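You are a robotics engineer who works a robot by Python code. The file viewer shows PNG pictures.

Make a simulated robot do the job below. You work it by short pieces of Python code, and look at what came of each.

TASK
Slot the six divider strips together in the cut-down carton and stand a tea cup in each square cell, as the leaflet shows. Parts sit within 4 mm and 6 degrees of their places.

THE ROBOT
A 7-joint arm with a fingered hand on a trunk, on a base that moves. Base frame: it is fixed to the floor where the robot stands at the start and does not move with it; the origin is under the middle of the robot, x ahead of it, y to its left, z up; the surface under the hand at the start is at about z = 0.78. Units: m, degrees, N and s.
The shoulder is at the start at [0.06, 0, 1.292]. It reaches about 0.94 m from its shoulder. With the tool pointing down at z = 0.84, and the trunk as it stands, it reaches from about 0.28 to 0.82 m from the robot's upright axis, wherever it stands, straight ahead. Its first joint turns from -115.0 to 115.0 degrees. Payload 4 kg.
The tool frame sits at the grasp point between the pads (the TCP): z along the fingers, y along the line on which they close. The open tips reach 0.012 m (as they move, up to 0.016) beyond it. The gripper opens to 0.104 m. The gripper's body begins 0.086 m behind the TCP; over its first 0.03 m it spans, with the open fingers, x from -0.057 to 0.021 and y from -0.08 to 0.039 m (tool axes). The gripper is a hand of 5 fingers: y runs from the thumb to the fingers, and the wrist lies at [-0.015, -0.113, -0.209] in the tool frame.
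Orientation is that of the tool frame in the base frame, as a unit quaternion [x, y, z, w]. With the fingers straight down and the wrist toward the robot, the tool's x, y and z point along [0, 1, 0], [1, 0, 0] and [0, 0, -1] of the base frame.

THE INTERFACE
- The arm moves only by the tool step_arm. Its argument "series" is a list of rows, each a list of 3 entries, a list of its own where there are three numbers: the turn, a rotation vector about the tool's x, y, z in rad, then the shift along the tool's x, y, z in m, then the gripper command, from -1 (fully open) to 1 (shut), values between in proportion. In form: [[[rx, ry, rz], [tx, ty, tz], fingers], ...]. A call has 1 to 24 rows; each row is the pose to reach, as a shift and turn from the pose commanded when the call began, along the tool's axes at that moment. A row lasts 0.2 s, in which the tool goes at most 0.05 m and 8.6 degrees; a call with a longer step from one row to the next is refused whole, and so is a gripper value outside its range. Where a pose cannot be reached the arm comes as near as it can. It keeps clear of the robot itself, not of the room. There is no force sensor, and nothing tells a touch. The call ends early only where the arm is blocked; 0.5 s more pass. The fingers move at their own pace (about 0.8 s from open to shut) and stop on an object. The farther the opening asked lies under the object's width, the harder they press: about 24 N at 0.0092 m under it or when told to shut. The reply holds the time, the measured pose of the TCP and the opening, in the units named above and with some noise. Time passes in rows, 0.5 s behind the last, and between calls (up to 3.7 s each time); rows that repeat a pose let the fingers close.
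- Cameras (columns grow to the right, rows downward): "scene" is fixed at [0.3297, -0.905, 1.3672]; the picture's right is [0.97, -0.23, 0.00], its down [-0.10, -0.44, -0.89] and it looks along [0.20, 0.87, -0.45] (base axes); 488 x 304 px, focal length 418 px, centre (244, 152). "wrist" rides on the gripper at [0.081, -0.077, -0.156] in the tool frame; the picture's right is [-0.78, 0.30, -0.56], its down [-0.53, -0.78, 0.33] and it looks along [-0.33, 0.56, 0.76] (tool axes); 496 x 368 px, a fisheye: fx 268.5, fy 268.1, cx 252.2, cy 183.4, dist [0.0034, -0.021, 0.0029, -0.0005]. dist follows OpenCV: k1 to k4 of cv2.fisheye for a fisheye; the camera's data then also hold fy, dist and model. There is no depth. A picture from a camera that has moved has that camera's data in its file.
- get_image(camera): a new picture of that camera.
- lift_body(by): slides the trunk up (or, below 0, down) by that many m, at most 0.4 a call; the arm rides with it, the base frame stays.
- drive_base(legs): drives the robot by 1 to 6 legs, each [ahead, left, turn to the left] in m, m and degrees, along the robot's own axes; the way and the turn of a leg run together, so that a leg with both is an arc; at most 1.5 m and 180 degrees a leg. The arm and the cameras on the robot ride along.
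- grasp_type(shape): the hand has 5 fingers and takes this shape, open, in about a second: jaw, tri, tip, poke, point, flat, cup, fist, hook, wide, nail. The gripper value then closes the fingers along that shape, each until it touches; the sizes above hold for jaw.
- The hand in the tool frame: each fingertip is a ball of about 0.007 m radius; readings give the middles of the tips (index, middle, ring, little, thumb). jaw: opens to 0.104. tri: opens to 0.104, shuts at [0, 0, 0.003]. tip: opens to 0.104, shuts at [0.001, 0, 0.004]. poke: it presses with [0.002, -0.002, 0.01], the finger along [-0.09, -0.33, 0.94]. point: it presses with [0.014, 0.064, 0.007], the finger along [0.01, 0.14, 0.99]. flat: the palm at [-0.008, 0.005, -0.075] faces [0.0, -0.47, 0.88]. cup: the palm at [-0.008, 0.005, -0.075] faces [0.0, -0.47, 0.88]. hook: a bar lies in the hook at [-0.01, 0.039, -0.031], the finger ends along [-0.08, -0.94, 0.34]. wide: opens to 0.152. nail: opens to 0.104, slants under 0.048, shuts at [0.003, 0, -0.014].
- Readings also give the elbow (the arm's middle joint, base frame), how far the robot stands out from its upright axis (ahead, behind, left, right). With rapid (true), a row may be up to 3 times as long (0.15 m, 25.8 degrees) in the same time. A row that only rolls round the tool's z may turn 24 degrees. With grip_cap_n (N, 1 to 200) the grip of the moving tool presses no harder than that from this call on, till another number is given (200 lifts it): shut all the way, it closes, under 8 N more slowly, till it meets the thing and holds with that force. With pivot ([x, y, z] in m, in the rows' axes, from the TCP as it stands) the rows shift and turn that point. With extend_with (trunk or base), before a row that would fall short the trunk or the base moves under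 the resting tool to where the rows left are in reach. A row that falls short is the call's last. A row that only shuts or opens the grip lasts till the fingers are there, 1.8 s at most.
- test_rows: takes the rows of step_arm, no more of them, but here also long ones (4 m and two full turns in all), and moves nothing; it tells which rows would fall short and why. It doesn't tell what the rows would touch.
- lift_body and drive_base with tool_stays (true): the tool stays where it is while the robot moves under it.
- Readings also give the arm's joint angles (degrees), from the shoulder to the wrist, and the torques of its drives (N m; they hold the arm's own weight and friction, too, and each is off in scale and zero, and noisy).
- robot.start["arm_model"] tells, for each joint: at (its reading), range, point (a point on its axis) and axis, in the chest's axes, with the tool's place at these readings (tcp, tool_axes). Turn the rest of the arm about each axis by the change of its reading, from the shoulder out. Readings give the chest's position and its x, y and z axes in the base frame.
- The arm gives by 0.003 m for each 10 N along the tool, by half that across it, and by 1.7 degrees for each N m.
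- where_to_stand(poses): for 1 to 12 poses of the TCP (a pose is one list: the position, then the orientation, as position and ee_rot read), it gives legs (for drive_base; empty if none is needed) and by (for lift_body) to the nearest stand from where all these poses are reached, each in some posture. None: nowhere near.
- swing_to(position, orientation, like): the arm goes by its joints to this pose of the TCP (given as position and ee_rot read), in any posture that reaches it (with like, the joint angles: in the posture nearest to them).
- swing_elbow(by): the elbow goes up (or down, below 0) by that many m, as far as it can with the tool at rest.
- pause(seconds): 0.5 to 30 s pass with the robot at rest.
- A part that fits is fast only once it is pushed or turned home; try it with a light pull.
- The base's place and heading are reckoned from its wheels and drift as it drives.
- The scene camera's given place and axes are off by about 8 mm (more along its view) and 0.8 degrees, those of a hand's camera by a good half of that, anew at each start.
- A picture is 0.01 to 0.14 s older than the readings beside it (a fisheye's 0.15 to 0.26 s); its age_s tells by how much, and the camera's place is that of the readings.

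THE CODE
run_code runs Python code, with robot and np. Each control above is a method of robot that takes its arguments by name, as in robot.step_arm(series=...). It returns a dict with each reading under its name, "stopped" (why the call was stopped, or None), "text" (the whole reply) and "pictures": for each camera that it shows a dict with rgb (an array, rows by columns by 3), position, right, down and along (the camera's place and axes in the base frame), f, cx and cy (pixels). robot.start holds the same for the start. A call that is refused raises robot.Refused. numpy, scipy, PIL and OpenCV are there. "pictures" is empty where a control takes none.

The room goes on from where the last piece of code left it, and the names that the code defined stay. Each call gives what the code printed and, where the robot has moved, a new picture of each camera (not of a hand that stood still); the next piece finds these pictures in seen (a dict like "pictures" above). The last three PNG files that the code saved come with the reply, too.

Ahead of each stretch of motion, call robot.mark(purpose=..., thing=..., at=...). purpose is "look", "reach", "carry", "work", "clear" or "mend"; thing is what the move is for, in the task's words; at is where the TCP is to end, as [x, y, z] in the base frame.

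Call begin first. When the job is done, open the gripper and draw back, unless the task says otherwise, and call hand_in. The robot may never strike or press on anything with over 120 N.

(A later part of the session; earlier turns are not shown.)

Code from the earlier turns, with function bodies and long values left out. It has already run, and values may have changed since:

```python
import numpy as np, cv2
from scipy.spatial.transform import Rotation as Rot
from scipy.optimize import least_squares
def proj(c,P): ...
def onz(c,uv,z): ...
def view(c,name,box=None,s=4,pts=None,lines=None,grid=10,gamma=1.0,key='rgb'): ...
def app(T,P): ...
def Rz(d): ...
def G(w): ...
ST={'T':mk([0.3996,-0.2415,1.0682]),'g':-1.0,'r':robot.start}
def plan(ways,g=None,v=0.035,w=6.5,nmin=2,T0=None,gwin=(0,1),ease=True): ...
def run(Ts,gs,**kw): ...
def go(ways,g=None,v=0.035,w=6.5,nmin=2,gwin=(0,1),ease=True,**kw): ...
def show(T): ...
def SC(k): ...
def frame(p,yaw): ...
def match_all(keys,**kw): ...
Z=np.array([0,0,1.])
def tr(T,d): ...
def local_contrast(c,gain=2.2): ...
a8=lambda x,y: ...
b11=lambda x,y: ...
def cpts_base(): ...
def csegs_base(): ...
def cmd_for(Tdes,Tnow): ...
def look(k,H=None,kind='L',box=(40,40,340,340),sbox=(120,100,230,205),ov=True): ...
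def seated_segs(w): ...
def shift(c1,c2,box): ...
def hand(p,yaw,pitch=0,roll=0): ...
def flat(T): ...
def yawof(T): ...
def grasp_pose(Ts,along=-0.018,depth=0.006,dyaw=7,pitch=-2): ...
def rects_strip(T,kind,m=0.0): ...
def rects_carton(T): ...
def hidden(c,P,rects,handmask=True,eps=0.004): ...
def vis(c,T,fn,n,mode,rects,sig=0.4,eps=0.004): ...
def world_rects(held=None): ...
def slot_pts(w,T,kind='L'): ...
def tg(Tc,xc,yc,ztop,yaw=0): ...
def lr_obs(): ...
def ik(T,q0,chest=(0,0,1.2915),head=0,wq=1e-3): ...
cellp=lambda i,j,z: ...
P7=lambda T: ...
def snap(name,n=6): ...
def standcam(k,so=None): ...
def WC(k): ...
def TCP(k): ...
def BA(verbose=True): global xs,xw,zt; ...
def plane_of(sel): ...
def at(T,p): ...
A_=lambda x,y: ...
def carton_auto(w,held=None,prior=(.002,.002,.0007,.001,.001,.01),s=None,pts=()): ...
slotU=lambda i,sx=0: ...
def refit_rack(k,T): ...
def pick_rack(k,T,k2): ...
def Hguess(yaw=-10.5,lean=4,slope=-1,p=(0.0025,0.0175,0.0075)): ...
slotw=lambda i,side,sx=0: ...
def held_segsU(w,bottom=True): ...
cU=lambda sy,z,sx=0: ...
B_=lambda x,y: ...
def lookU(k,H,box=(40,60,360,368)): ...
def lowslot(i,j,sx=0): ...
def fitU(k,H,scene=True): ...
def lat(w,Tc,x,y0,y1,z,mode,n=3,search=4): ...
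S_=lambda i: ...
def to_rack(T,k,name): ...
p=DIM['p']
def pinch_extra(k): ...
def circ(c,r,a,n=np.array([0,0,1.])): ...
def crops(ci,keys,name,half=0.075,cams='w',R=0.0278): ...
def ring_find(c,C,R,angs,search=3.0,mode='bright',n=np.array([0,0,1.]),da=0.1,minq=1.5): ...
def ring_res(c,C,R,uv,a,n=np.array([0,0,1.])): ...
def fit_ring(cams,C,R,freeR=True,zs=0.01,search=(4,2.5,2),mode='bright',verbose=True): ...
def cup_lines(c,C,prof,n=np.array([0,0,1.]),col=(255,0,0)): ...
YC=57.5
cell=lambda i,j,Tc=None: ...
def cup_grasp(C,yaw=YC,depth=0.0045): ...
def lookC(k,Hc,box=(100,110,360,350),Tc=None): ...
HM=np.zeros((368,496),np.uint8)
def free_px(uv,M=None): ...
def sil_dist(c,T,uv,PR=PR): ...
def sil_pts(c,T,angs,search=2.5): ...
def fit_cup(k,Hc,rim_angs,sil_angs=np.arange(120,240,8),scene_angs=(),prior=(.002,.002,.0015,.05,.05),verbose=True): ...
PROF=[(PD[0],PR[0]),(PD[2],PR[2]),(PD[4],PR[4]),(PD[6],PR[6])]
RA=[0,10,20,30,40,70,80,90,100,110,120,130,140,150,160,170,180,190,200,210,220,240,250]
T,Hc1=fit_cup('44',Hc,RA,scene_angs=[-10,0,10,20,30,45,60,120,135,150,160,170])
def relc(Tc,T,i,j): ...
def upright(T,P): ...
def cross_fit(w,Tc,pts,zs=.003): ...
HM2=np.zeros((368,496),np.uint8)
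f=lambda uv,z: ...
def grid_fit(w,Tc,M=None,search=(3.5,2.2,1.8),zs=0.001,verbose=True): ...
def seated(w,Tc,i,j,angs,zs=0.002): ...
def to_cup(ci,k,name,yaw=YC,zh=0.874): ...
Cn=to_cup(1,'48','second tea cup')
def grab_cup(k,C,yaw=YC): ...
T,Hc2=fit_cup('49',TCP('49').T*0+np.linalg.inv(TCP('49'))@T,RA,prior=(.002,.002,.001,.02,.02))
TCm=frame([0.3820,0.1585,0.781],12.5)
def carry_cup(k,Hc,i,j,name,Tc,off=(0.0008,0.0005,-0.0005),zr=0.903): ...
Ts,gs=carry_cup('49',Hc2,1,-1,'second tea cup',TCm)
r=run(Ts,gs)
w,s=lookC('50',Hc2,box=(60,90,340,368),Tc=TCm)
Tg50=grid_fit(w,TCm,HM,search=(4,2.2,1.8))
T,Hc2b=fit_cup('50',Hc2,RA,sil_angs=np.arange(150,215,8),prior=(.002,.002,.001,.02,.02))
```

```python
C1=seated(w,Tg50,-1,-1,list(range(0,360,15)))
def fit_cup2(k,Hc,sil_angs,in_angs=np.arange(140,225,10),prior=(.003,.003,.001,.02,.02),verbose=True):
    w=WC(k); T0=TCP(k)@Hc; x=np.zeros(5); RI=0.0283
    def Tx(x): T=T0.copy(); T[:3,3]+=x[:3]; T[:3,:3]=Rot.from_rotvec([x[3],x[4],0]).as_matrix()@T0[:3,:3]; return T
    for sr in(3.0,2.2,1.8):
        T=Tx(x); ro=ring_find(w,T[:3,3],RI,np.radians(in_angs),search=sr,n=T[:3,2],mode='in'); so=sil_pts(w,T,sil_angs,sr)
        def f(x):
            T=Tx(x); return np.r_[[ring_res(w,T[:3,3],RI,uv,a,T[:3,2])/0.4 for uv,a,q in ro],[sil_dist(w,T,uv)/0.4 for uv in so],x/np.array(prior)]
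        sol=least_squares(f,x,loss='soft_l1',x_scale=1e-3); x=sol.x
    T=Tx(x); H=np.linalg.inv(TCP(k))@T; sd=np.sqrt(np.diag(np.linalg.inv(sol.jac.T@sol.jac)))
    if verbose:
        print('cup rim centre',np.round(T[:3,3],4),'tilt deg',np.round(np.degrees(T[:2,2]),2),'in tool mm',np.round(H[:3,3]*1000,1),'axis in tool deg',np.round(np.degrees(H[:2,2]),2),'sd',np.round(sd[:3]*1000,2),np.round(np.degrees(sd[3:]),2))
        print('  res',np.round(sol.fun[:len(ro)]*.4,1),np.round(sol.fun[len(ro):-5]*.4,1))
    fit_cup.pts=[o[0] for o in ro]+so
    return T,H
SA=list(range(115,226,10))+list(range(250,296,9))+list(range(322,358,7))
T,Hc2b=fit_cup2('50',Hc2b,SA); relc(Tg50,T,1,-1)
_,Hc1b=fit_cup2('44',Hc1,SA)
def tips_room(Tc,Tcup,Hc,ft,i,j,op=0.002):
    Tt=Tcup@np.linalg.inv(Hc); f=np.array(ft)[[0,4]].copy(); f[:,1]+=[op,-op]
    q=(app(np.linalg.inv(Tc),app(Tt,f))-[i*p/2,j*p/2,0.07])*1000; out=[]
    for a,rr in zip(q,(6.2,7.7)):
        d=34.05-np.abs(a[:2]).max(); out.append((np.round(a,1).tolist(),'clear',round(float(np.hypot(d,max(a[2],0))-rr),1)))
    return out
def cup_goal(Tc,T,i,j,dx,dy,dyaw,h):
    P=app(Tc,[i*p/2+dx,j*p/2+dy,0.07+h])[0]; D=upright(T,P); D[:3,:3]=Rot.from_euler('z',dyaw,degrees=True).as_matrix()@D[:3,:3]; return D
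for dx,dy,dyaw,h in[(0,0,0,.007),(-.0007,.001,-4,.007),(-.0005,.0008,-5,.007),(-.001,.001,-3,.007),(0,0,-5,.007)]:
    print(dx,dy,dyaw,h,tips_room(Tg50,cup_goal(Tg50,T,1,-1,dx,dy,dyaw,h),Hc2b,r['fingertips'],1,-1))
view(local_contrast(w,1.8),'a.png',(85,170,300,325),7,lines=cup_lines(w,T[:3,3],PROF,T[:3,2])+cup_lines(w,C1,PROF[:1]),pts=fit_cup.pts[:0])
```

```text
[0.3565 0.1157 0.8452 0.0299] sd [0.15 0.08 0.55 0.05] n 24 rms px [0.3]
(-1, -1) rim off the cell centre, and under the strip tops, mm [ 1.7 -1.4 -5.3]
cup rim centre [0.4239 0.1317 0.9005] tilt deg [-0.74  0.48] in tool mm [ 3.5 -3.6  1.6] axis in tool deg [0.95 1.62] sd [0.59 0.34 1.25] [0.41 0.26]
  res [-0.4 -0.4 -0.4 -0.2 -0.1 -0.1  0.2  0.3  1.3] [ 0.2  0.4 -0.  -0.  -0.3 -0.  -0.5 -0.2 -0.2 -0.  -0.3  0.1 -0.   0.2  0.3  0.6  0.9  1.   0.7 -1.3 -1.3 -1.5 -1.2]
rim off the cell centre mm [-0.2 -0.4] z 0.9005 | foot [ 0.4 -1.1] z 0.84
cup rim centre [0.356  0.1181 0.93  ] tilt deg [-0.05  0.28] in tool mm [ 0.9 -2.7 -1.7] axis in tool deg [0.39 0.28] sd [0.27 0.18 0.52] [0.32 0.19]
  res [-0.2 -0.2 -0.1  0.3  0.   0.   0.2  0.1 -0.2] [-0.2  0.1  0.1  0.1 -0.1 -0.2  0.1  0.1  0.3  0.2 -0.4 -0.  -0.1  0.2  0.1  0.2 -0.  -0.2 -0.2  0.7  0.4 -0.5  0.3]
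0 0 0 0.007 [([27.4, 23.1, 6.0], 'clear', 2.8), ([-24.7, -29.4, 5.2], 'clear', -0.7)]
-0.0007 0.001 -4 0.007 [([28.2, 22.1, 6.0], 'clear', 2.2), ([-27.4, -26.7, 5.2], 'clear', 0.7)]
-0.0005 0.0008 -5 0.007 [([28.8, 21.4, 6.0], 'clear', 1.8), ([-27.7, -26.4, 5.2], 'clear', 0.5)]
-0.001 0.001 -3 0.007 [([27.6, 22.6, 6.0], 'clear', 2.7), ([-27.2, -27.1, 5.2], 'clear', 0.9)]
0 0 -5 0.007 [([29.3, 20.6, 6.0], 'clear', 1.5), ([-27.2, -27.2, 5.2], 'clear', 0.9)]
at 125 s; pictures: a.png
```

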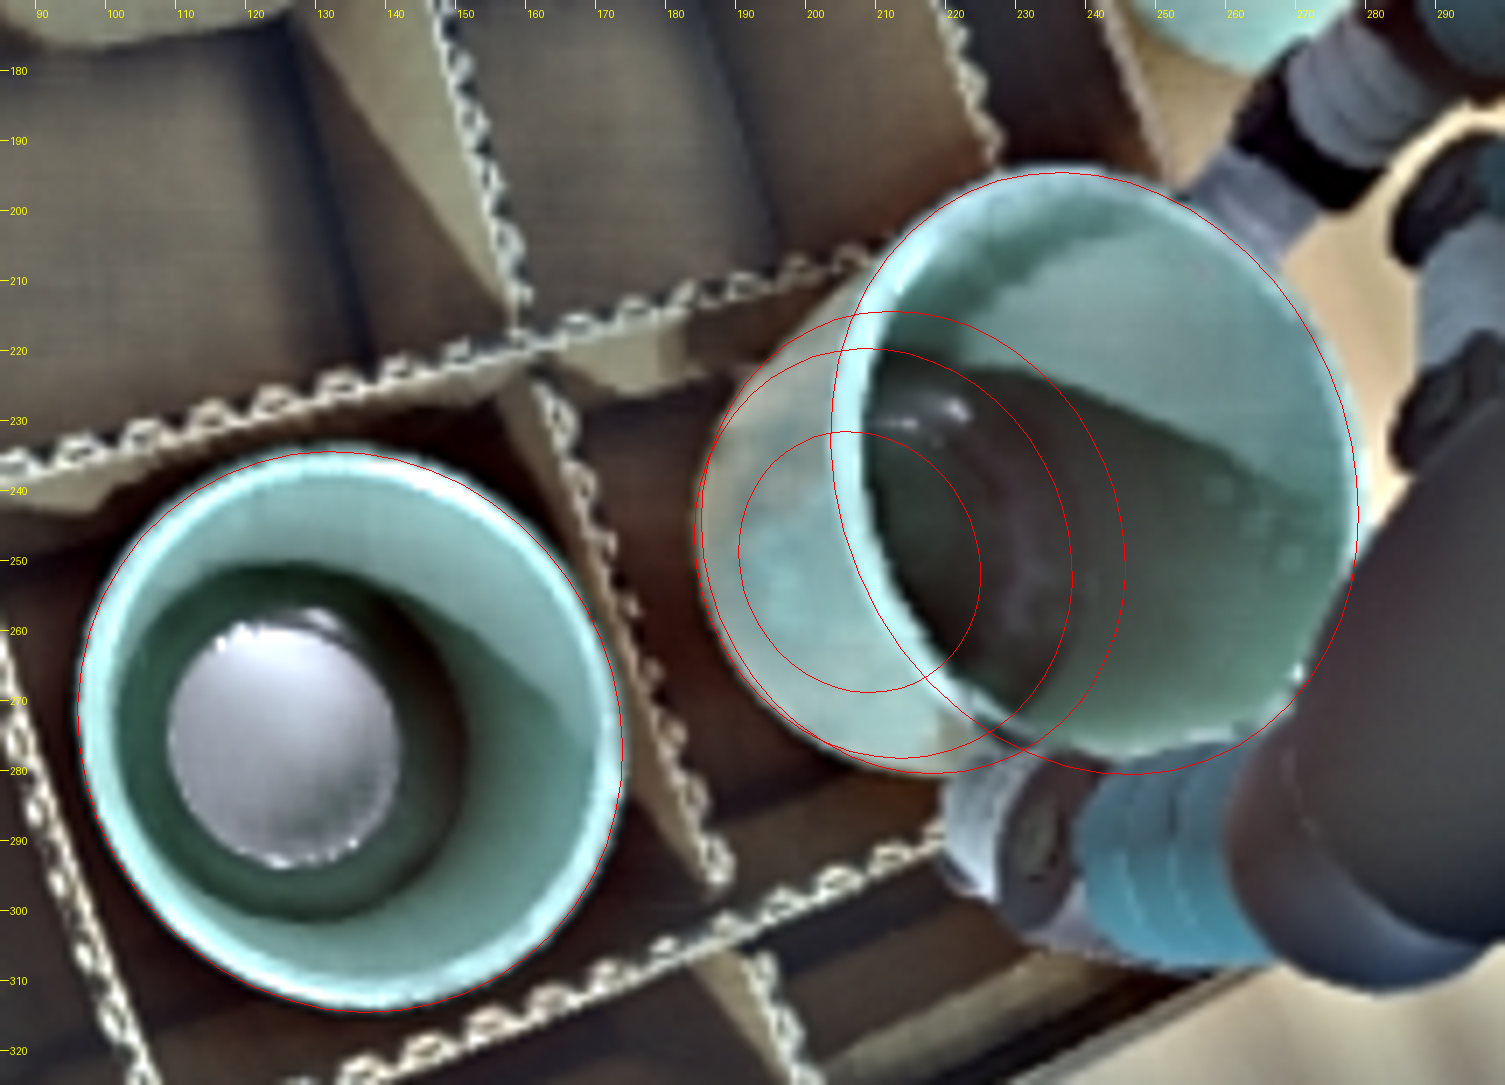

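```python
Hc2c=Hc2b.copy(); Hc2c[:3,3]=[0.0039,-0.0036,0.0004]; T=TCP('50')@Hc2c; relc(Tg50,T,1,-1)
D=cup_goal(Tg50,T,1,-1,-0.0004,0.0007,-4,0.0068); print(tips_room(Tg50,D,Hc2c,r['fingertips'],1,-1))
T2=cmd_for(D,T); T1=tr(T2,0.022*Z)
r=go([T1,T2],v=0.009,w=2); print(r['fingertips'])
w,s=lookC('51',Hc2c,box=(90,90,340,368),Tc=Tg50)
Tg51=grid_fit(w,Tg50,HM2,search=(3.5,2.2,1.8)); T=TCP('51')@Hc2c; relc(Tg51,T,1,-1); print(tips_room(Tg51,T,Hc2c,r['fingertips'],1,-1))
```

```text
rim off the cell centre mm [-0.6 -0.1] z 0.9016 | foot [ 0.1 -0.8] z 0.8411
[([28.9, 21.6, 4.7], 'clear', 0.8), ([-26.8, -27.2, 3.9], 'clear', 0.1)]
t 126.7 pos [0.4299, 0.1295, 0.8584] err(base mm) [ 1.6 -2.8  0.1] rot err(tool deg) [ 0.27  0.06 -0.09] gap 0.055 stopped None
   q [-0.4, 94.5, 53.4, 96.9, 29.7, -37.0, -95.0] tau [-1.07, -16.83, 7.86, 1.07, -0.31, 0.07, 0.08] elbow [0.4286, -0.2542, 1.2673] chest z 1.296
[[0.0004, 0.0301, 0.0035], [-0.0082, -0.0018, -0.0594], [-0.0249, -0.0061, -0.0656], [-0.0367, -0.0051, -0.0711], [0.0001, -0.0399, 0.0022]]
TCP [0.4275 0.1321 0.8574] yaw,pitch,roll [53.48 -1.65  0.97] | cmd [0.4283 0.1323 0.8583] yaw,pitch,roll [53.28 -1.8   0.81]
rel carton (if unslipped) [[ 33.7 -35.8  76.5]]
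grid [0.3813 0.1571 0.7805] yaw, lean(about y), slope(about x) [12.57  0.    0.  ]
    L-1 [(-57, -0.7), (-43, -0.7), (-28, -0.6), (-14, -0.5), (14, -0.3), (28, -0.4), (43, -0.4), (57, -0.2), (84, 0.4)]
    L0 [(-84, -0.3), (-57, 0.2), (-43, 0.2), (-28, 0.2), (-14, 0.2), (14, 0.2), (28, 0.0), (43, 0.5), (57, 0.5), (84, 0.7)]
    L1 [(14, -0.1), (28, 0.1), (43, 0.2), (57, 0.1), (84, 0.2)]
    U-1 [(-57, 0.0), (-43, 0.1), (-28, 0.4), (-14, 0.5)]
    U0 [(-84, -0.1), (-57, -0.1), (-43, 0.0), (-28, 0.3), (-14, 0.4), (14, 0.4), (28, -0.4), (43, 0.8), (57, 0.8)]
    U1 [(-84, -0.8), (-57, -1.0), (-43, -0.8), (-28, -0.6), (-14, -0.3), (14, -0.4), (28, -0.2), (43, 0.2), (57, 0.0), (84, 0.3)]
rim off the cell centre mm [-1.2  1.6] z 0.857 | foot [-1.2  1.6] z 0.7965
[([28.1, 22.4, 4.4], 'clear', 1.2), ([-27.6, -26.3, 3.5], 'clear', -0.4)]
at 127 s; pictures: scene, wrist, a.png, b.png, c.png
```

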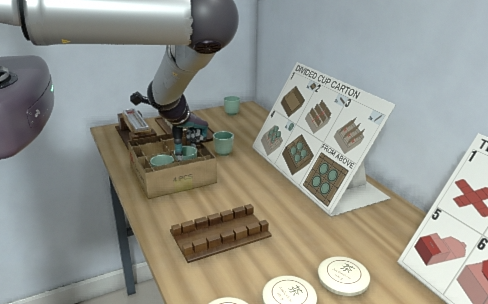

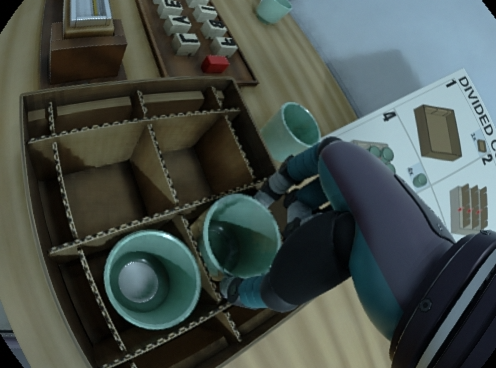

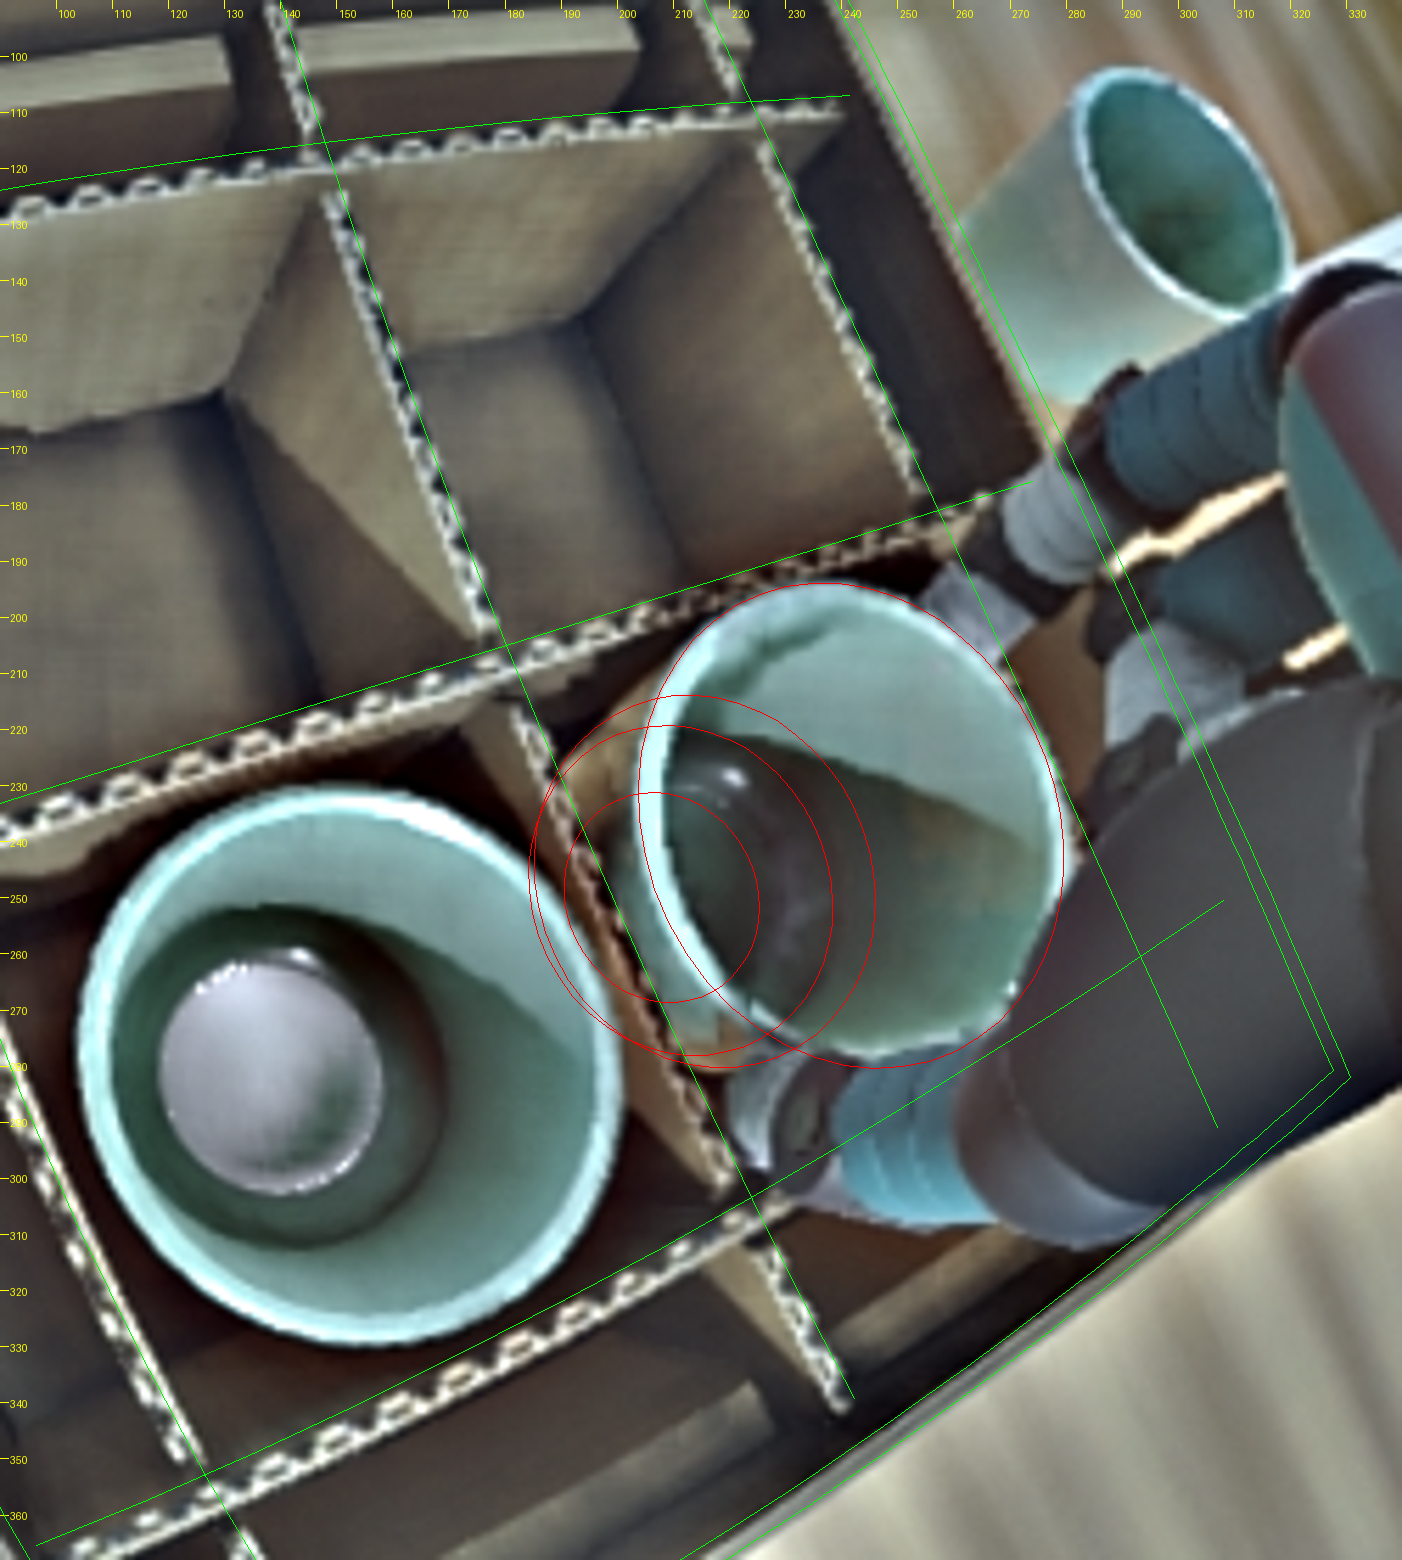

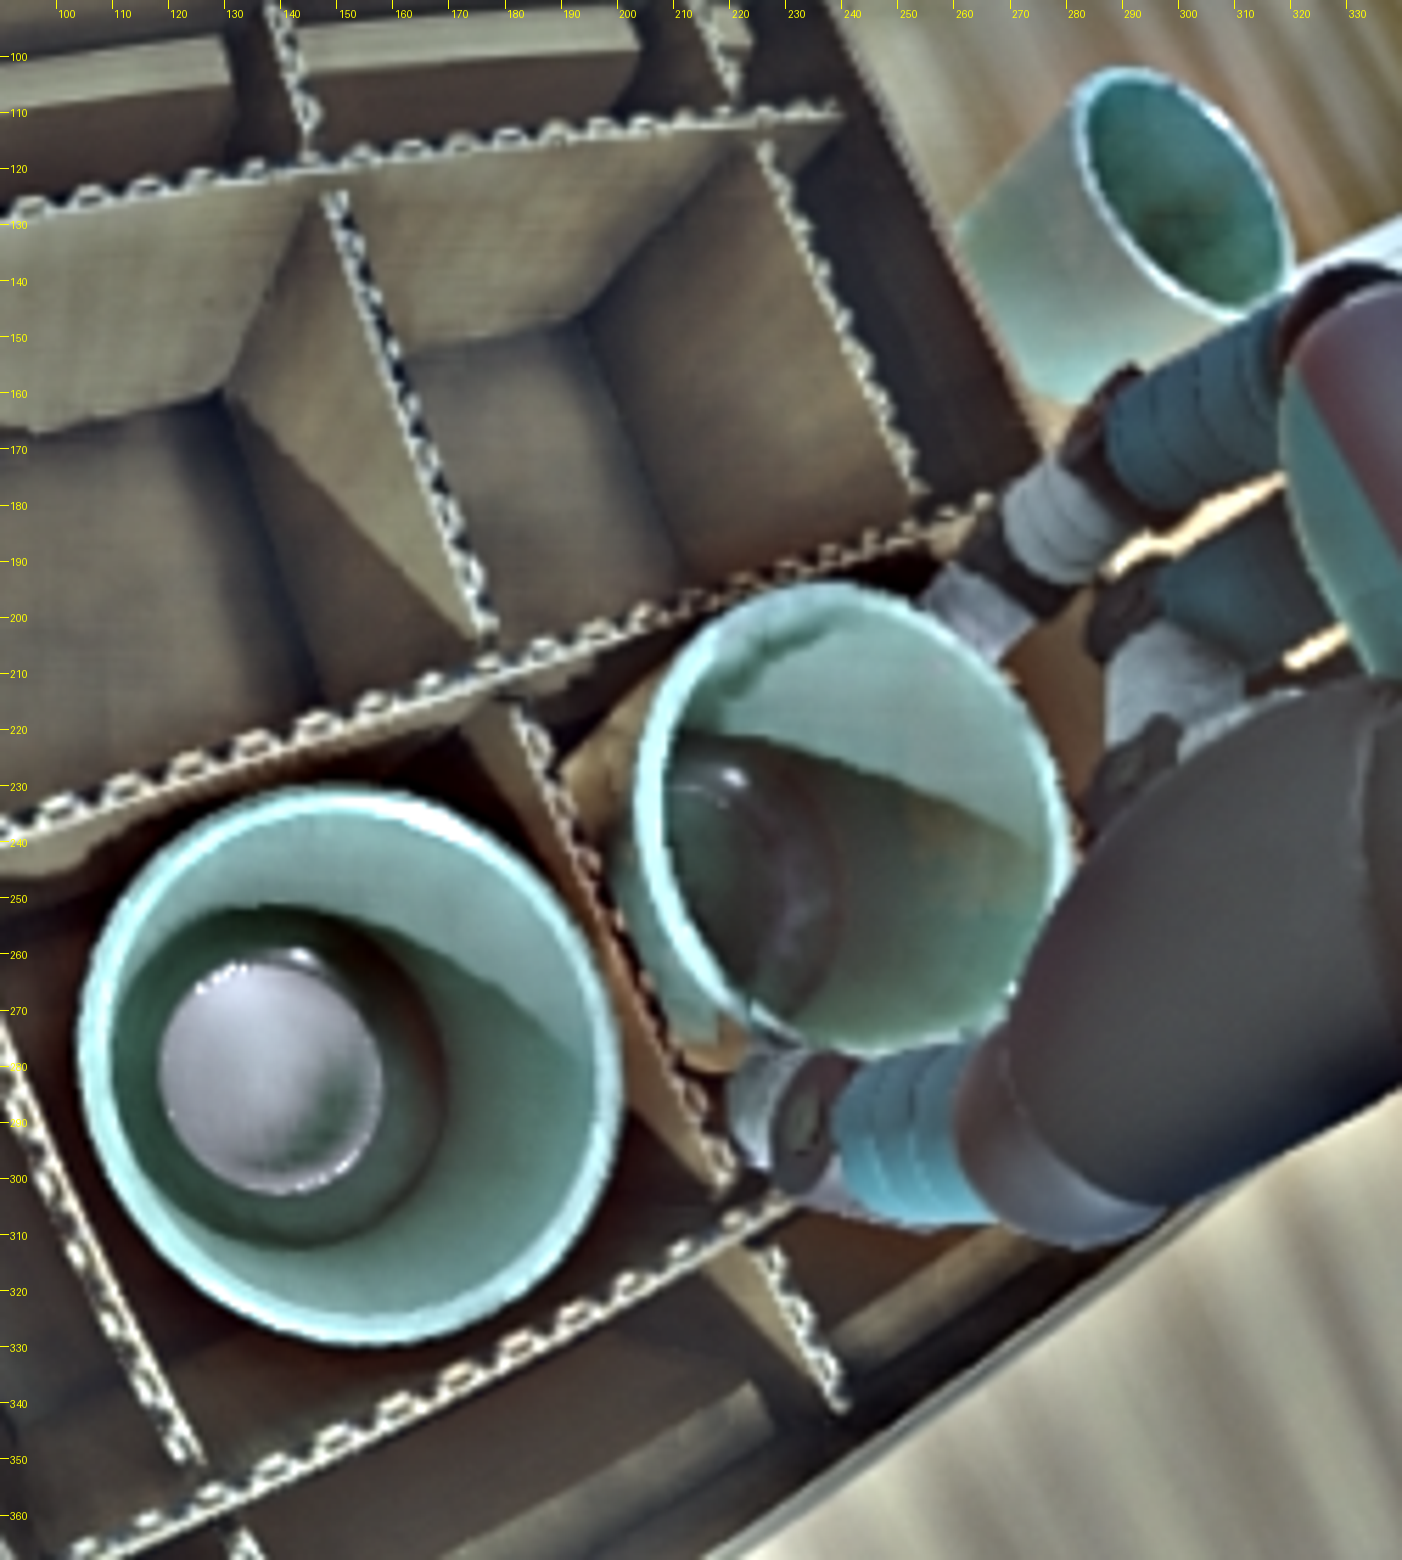

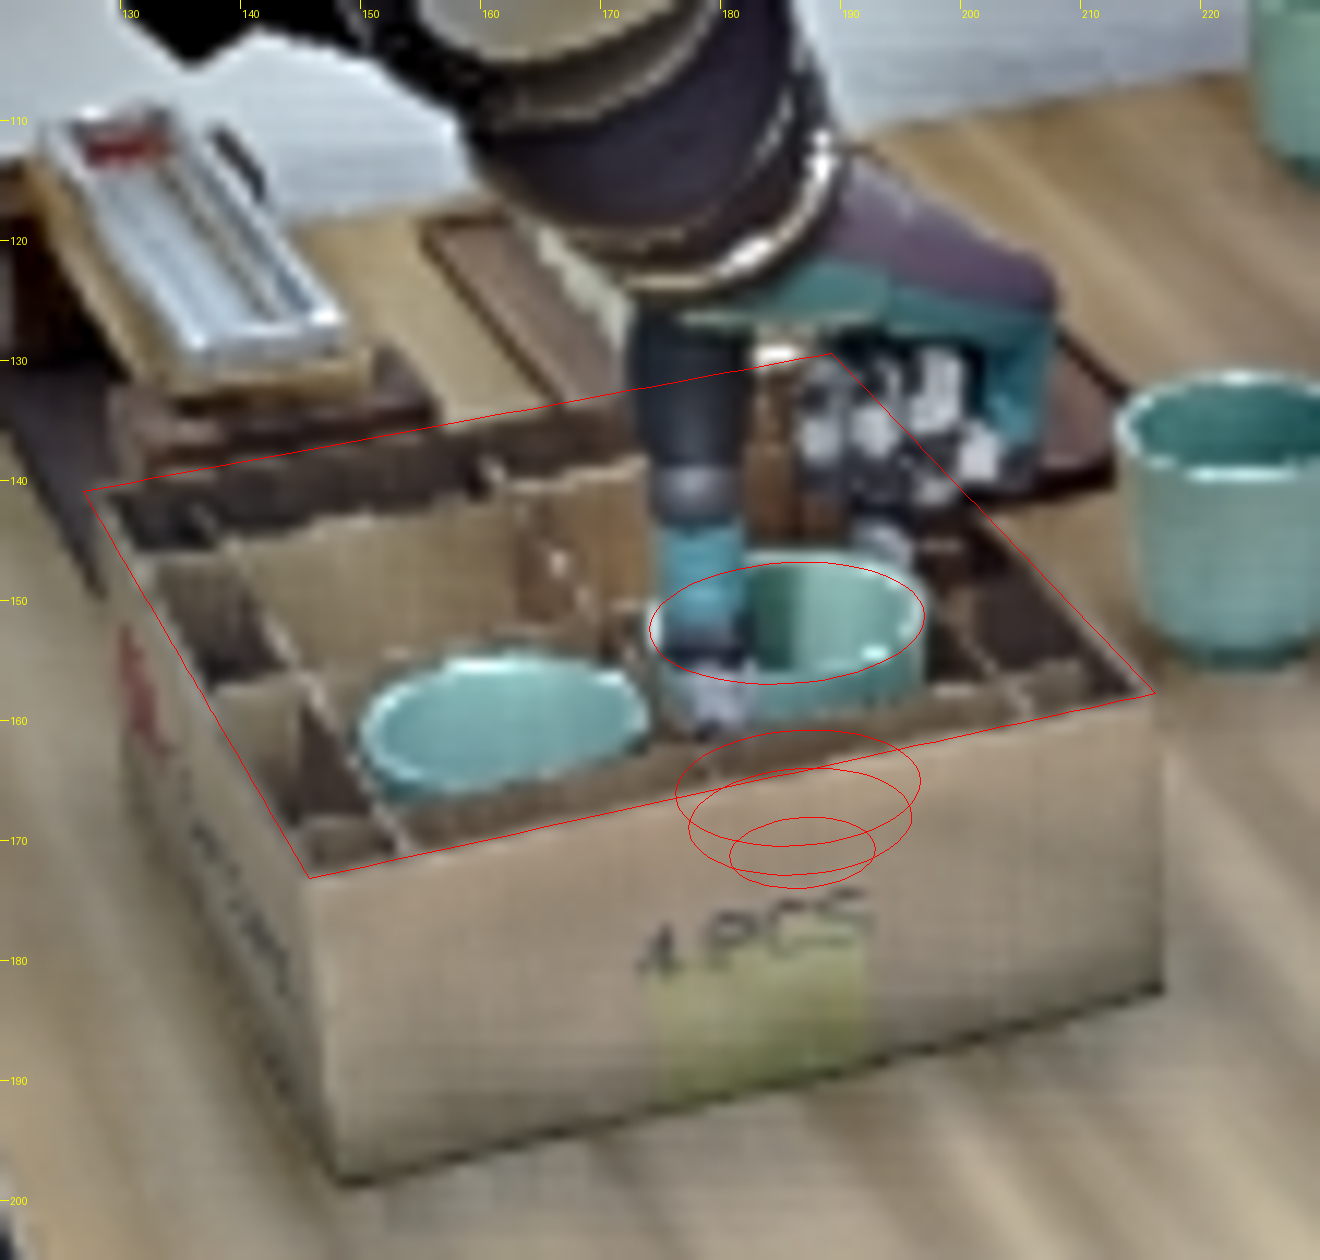

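```python
T1=tr(ST['T'],Tg51[:3,:3]@np.array([0.0006,-0.0011,0])+0.0024*Z)
robot.mark(purpose='clear',thing='second tea cup',at=[float(a) for a in T1[:3,3]])
r=run([T1,T1,T1],[1.0,1.0,G(0.068)]); print(r['fingertips'])
w,s=lookC('52',None,box=(90,90,340,368),Tc=Tg51)
Tg52=grid_fit(w,Tg51,HM2,search=(3.5,2.2,1.8))
C1=seated(w,Tg52,-1,-1,list(range(0,360,15))); C2=seated(w,Tg52,1,-1,list(range(-20,215,10))+[310,320,330])
```

```text
t 128.6 pos [0.4286, 0.129, 0.8605] err(base mm) [-0.5 -2.4 -0.2] rot err(tool deg) [ 0.09  0.24 -0.34] gap 0.0683 stopped None
   q [-0.1, 94.1, 53.4, 97.3, 29.8, -36.8, -95.1] tau [0.38, -17.11, 6.61, 0.43, -0.11, -0.51, 0.06] elbow [0.4323, -0.2596, 1.2729] chest z 1.296
[[0.0002, 0.0364, 0.0037], [-0.0083, -0.0042, -0.0476], [-0.0255, -0.0058, -0.056], [-0.0375, -0.0078, -0.0625], [-0.0015, -0.0398, 0.0025]]
TCP [0.4277 0.1326 0.8605] yaw,pitch,roll [53.51 -1.82  1.08] | cmd [0.4291 0.1314 0.8607] yaw,pitch,roll [53.28 -1.8   0.81]
grid [0.3845 0.1588 0.7813] yaw, lean(about y), slope(about x) [11.69  0.    0.  ]
    L-1 [(-57, -0.2), (-43, -0.3), (-28, -0.2), (-14, -0.1), (14, -0.2), (28, -0.2), (43, -0.2), (57, 0.1), (84, 0.0)]
    L0 [(-84, -0.6), (-57, -0.2), (-43, 0.2), (-28, 0.0), (-14, 0.3), (14, 0.2), (28, 0.1), (43, 0.5), (57, 0.2)]
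    L1 [(57, 1.1)]
    U-1 [(-57, -0.2), (-43, -0.2), (-28, 0.1), (-14, 0.1)]
    U0 [(-84, 0.2), (-57, -0.0), (-43, 0.2), (-28, 0.3), (-14, 0.5), (14, 0.4), (28, 0.6)]
    U1 [(-84, -0.6), (-57, -0.6), (-43, -0.4), (-28, -0.4), (-14, -0.2), (14, -0.2), (28, 0.1), (43, -0.2), (57, 0.2), (84, 0.3)]
[0.358  0.116  0.8491 0.0299] sd [0.15 0.09 0.45 0.05] n 24 rms px [0.46]
(-1, -1) rim off the cell centre, and under the strip tops, mm [ 1.  -1.  -2.2]
[0.4171 0.1254 0.8634 0.0299] sd [0.63 0.33 0.93 0.05] n 16 rms px [0.82]
(1, -1) rim off the cell centre, and under the strip tops, mm [-10.3  -3.7  12.1]
at 129 s; pictures: scene, wrist, a.png, b.png, c.png
```

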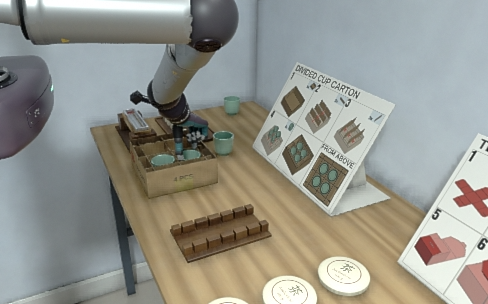

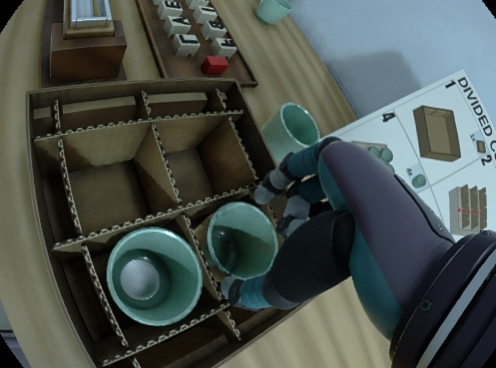

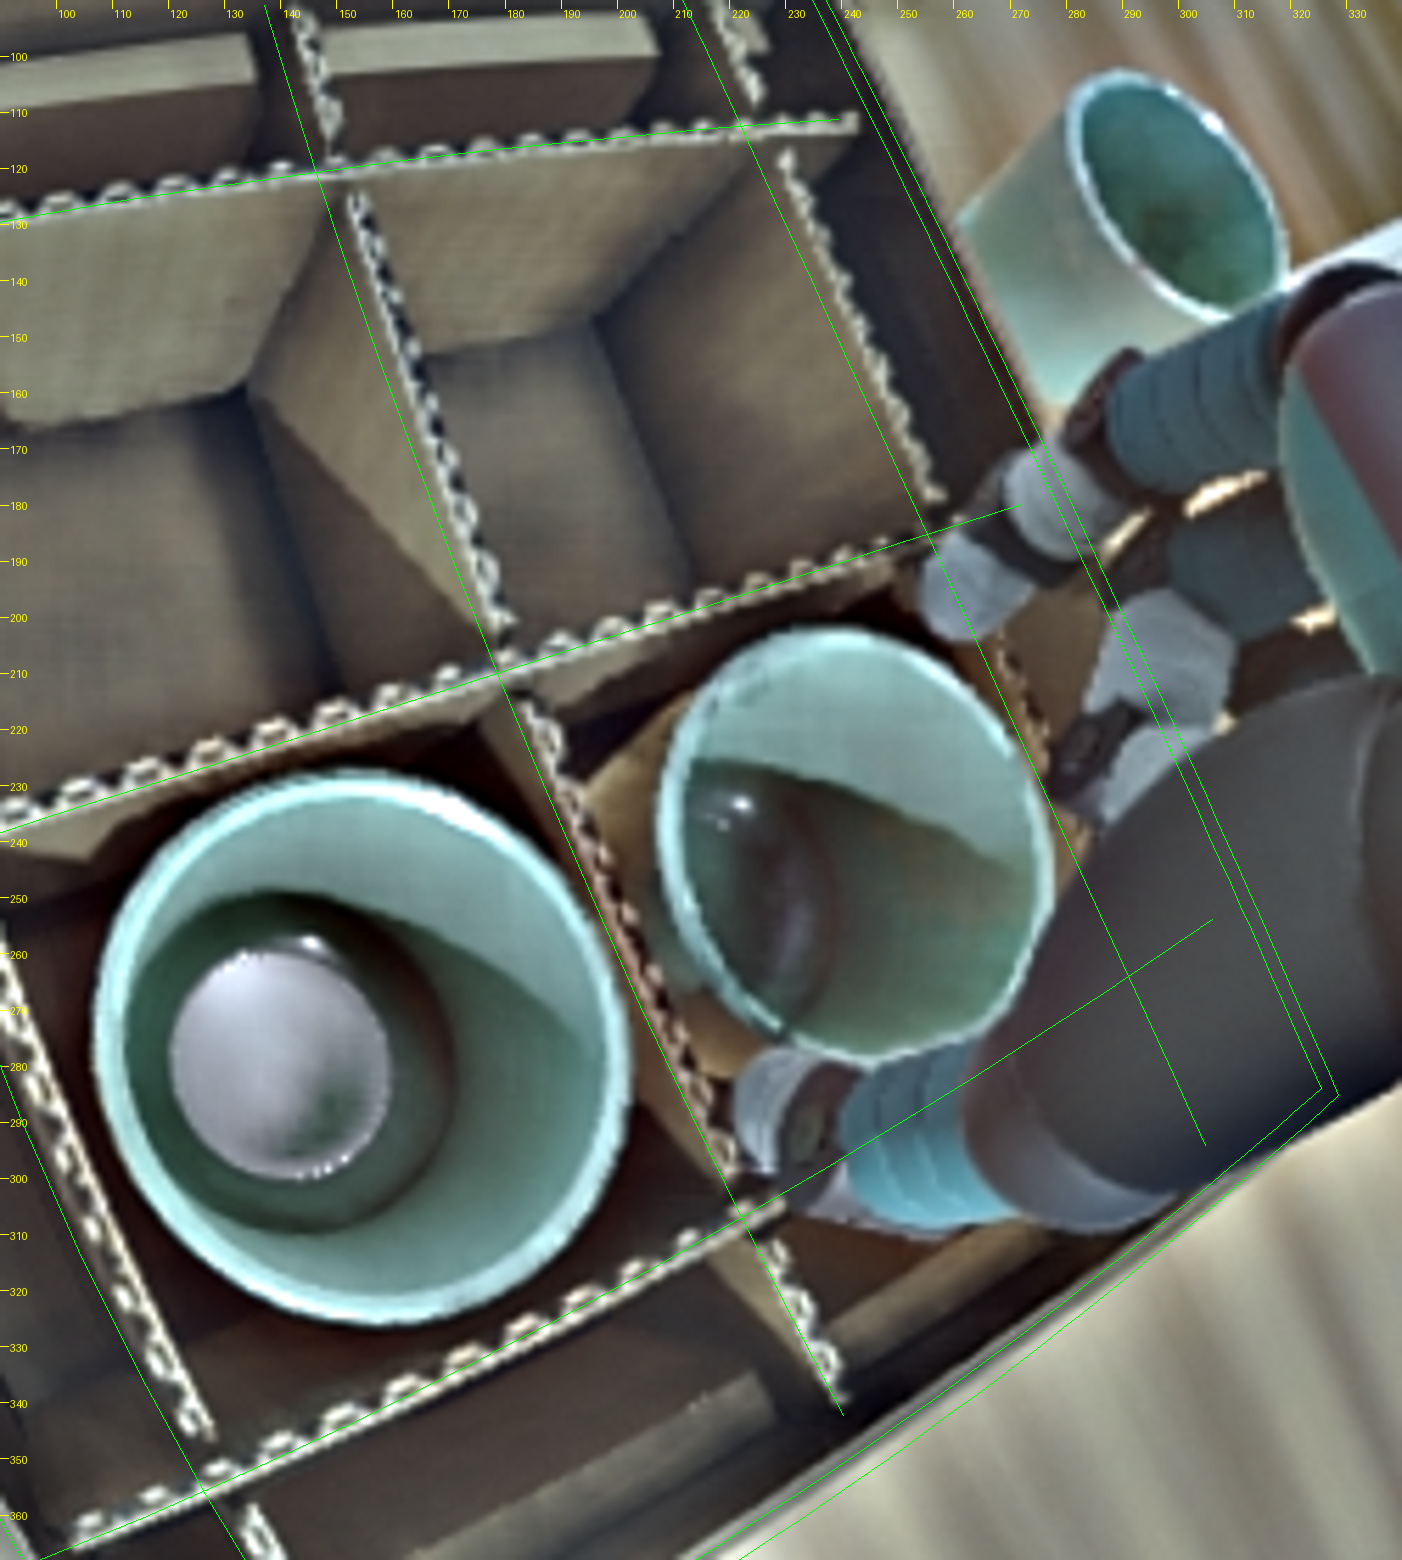

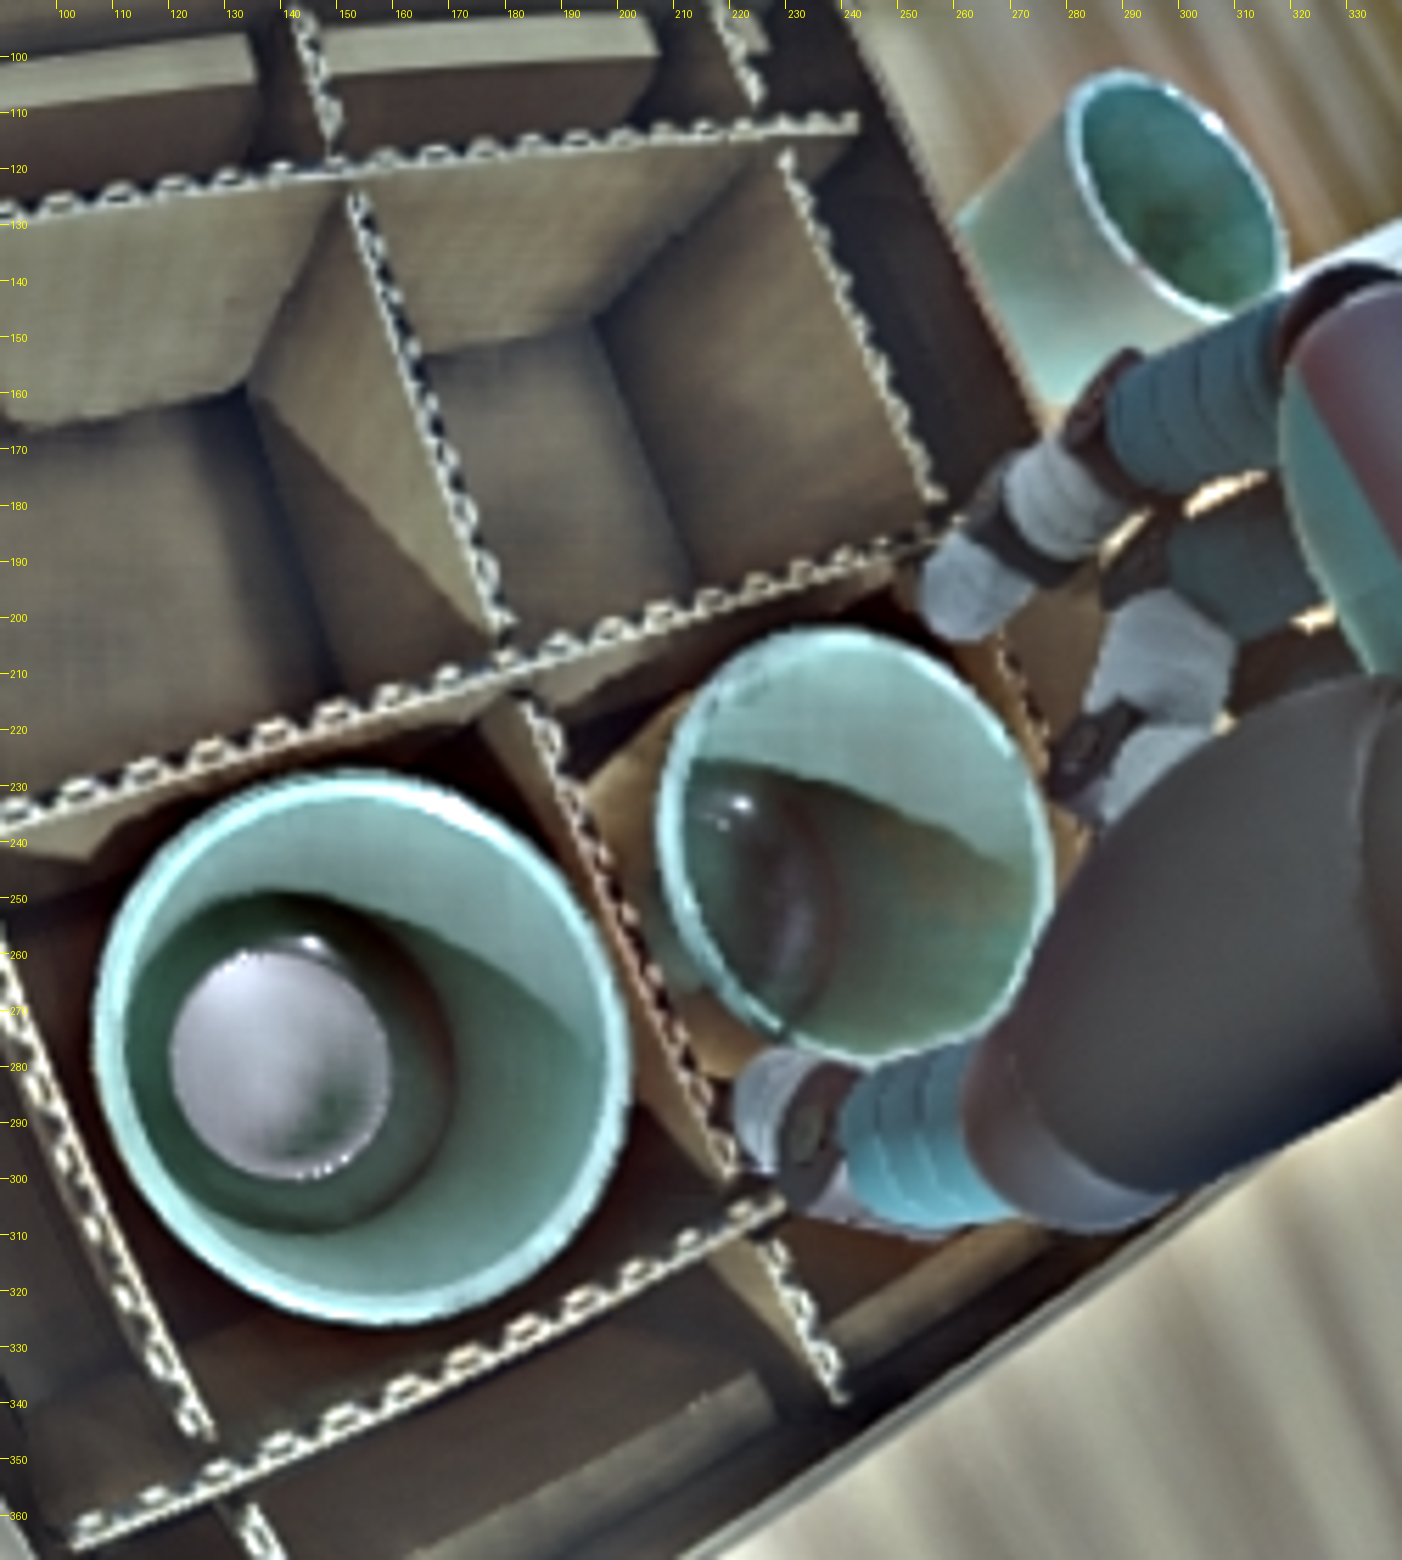

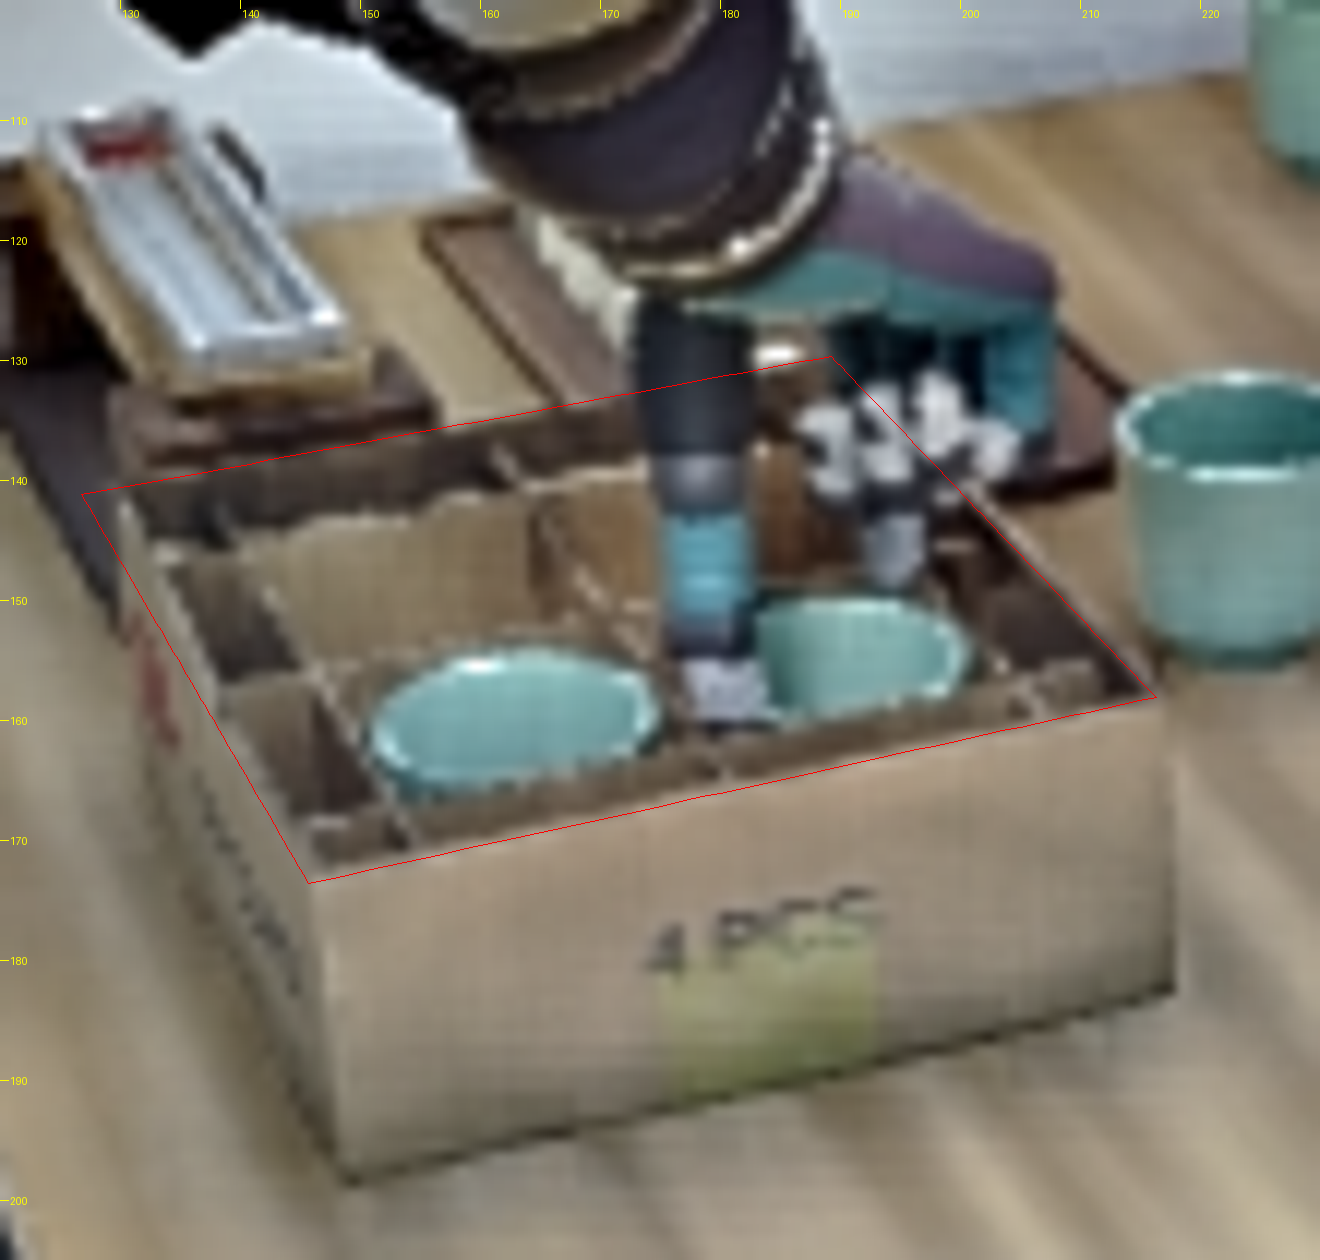

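```python
match_all(['w52','w51','w50']); BA(False)
for k in('50','51','52'): print(k,show(TCP(k)))
w=WC('52'); Tg52=grid_fit(w,Tg52,HM2,search=(4,2.5,1.8),zs=0.003)
C1=seated(w,Tg52,-1,-1,list(range(0,360,15)),zs=0.005)
def seated_px(w,Tc,i,j,uvs,R=0.0313):
    C0=cell(i,j,Tc); C0[2]=Tc[2,3]+0.0645
    def f(x):
        out=[]
        for uv in uvs:
            q=onz(w,uv,x[2]).ravel()-x; out.append(ring_res(w,x,R,np.array(uv,float),np.arctan2(q[1],q[0]))/0.5)
        return np.r_[out,(x[2]-C0[2])/0.001]
    C=least_squares(f,C0,x_scale=1e-3).x
    q=(app(np.linalg.inv(Tc),C)[0]-[i*p/2,j*p/2,0.07])*1000; print((i,j),'rim off the cell centre, and under the strip tops, mm',np.round(q,1),np.round(f(C)*.5,1)); return C
q=lambda x,y:(90+x/5.61,90+y/5.61)
C2=seated_px(w,Tg52,1,-1,[q(657,830),q(690,705),q(760,643),q(840,624),q(940,655),q(1010,733),q(1053,860),q(690,965),q(735,1020)])
view(local_contrast(w,1.8),'a.png',(170,170,310,320),10,lines=cup_lines(w,C2,PROF[:1]),pts=proj(w,app(TCP('52'),r['fingertips'])[[0,4]]))
ft=app(np.linalg.inv(Tg52),app(TCP('52'),r['fingertips'])[[0,4]])-[p/2,-p/2,0.07]; print('tips rel cell',np.round(ft*1000,1))
```

```text
w52 35; w51 33; w50 33; 
50 [0.4291 0.1314 0.9037] yaw,pitch,roll [57.41 -1.69 -0.01]
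51 [0.4285 0.1321 0.8581] yaw,pitch,roll [53.44 -1.7   0.95]
52 [0.4283 0.132  0.8599] yaw,pitch,roll [53.53 -1.75  0.98]
grid [0.3851 0.1581 0.7821] yaw, lean(about y), slope(about x) [11.57  0.    0.  ]
    L-1 [(-57, -0.1), (-43, -0.2), (-28, -0.1), (-14, -0.0), (14, -0.3), (28, -0.3), (43, -0.3), (57, -0.1), (84, 0.1)]
    L0 [(-84, -0.7), (-57, -0.3), (-43, -0.0), (-28, -0.1), (-14, 0.1), (14, -0.1), (28, -0.3), (43, 0.1), (57, -0.2), (84, 0.3)]
    L1 [(14, 0.8), (28, 0.7), (43, 1.0), (57, 0.4), (84, 1.2)]
    U-1 [(-84, -0.1), (-57, -0.1), (-43, 0.1), (-28, 0.3), (-14, 0.4)]
    U0 [(-84, 0.0), (-57, -0.1), (-43, 0.1), (-28, 0.3), (-14, 0.5), (14, 0.5), (28, 0.7), (43, 0.9), (57, 0.9)]
    U1 [(-84, -1.0), (-57, -1.1), (-43, -0.9), (-28, -0.8), (-14, -0.5), (14, -0.5), (28, -0.2), (43, -0.2), (57, 0.0), (84, 0.2)]
[0.3586 0.1154 0.8486 0.0299] sd [0.15 0.09 0.43 0.05] n 24 rms px [0.45]
(-1, -1) rim off the cell centre, and under the strip tops, mm [ 1.1 -1.  -3.5]
(1, -1) rim off the cell centre, and under the strip tops, mm [ 2.8 -2.1 -4.1] [-0.2 -0.2 -0.3  0.3  0.9  0.1 -0.   0.7  0.4  0.7]
tips rel cell [[ 28.6  26.    5.2]
 [-26.9 -26.3   4.1]]
at 129 s; pictures: a.png
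```

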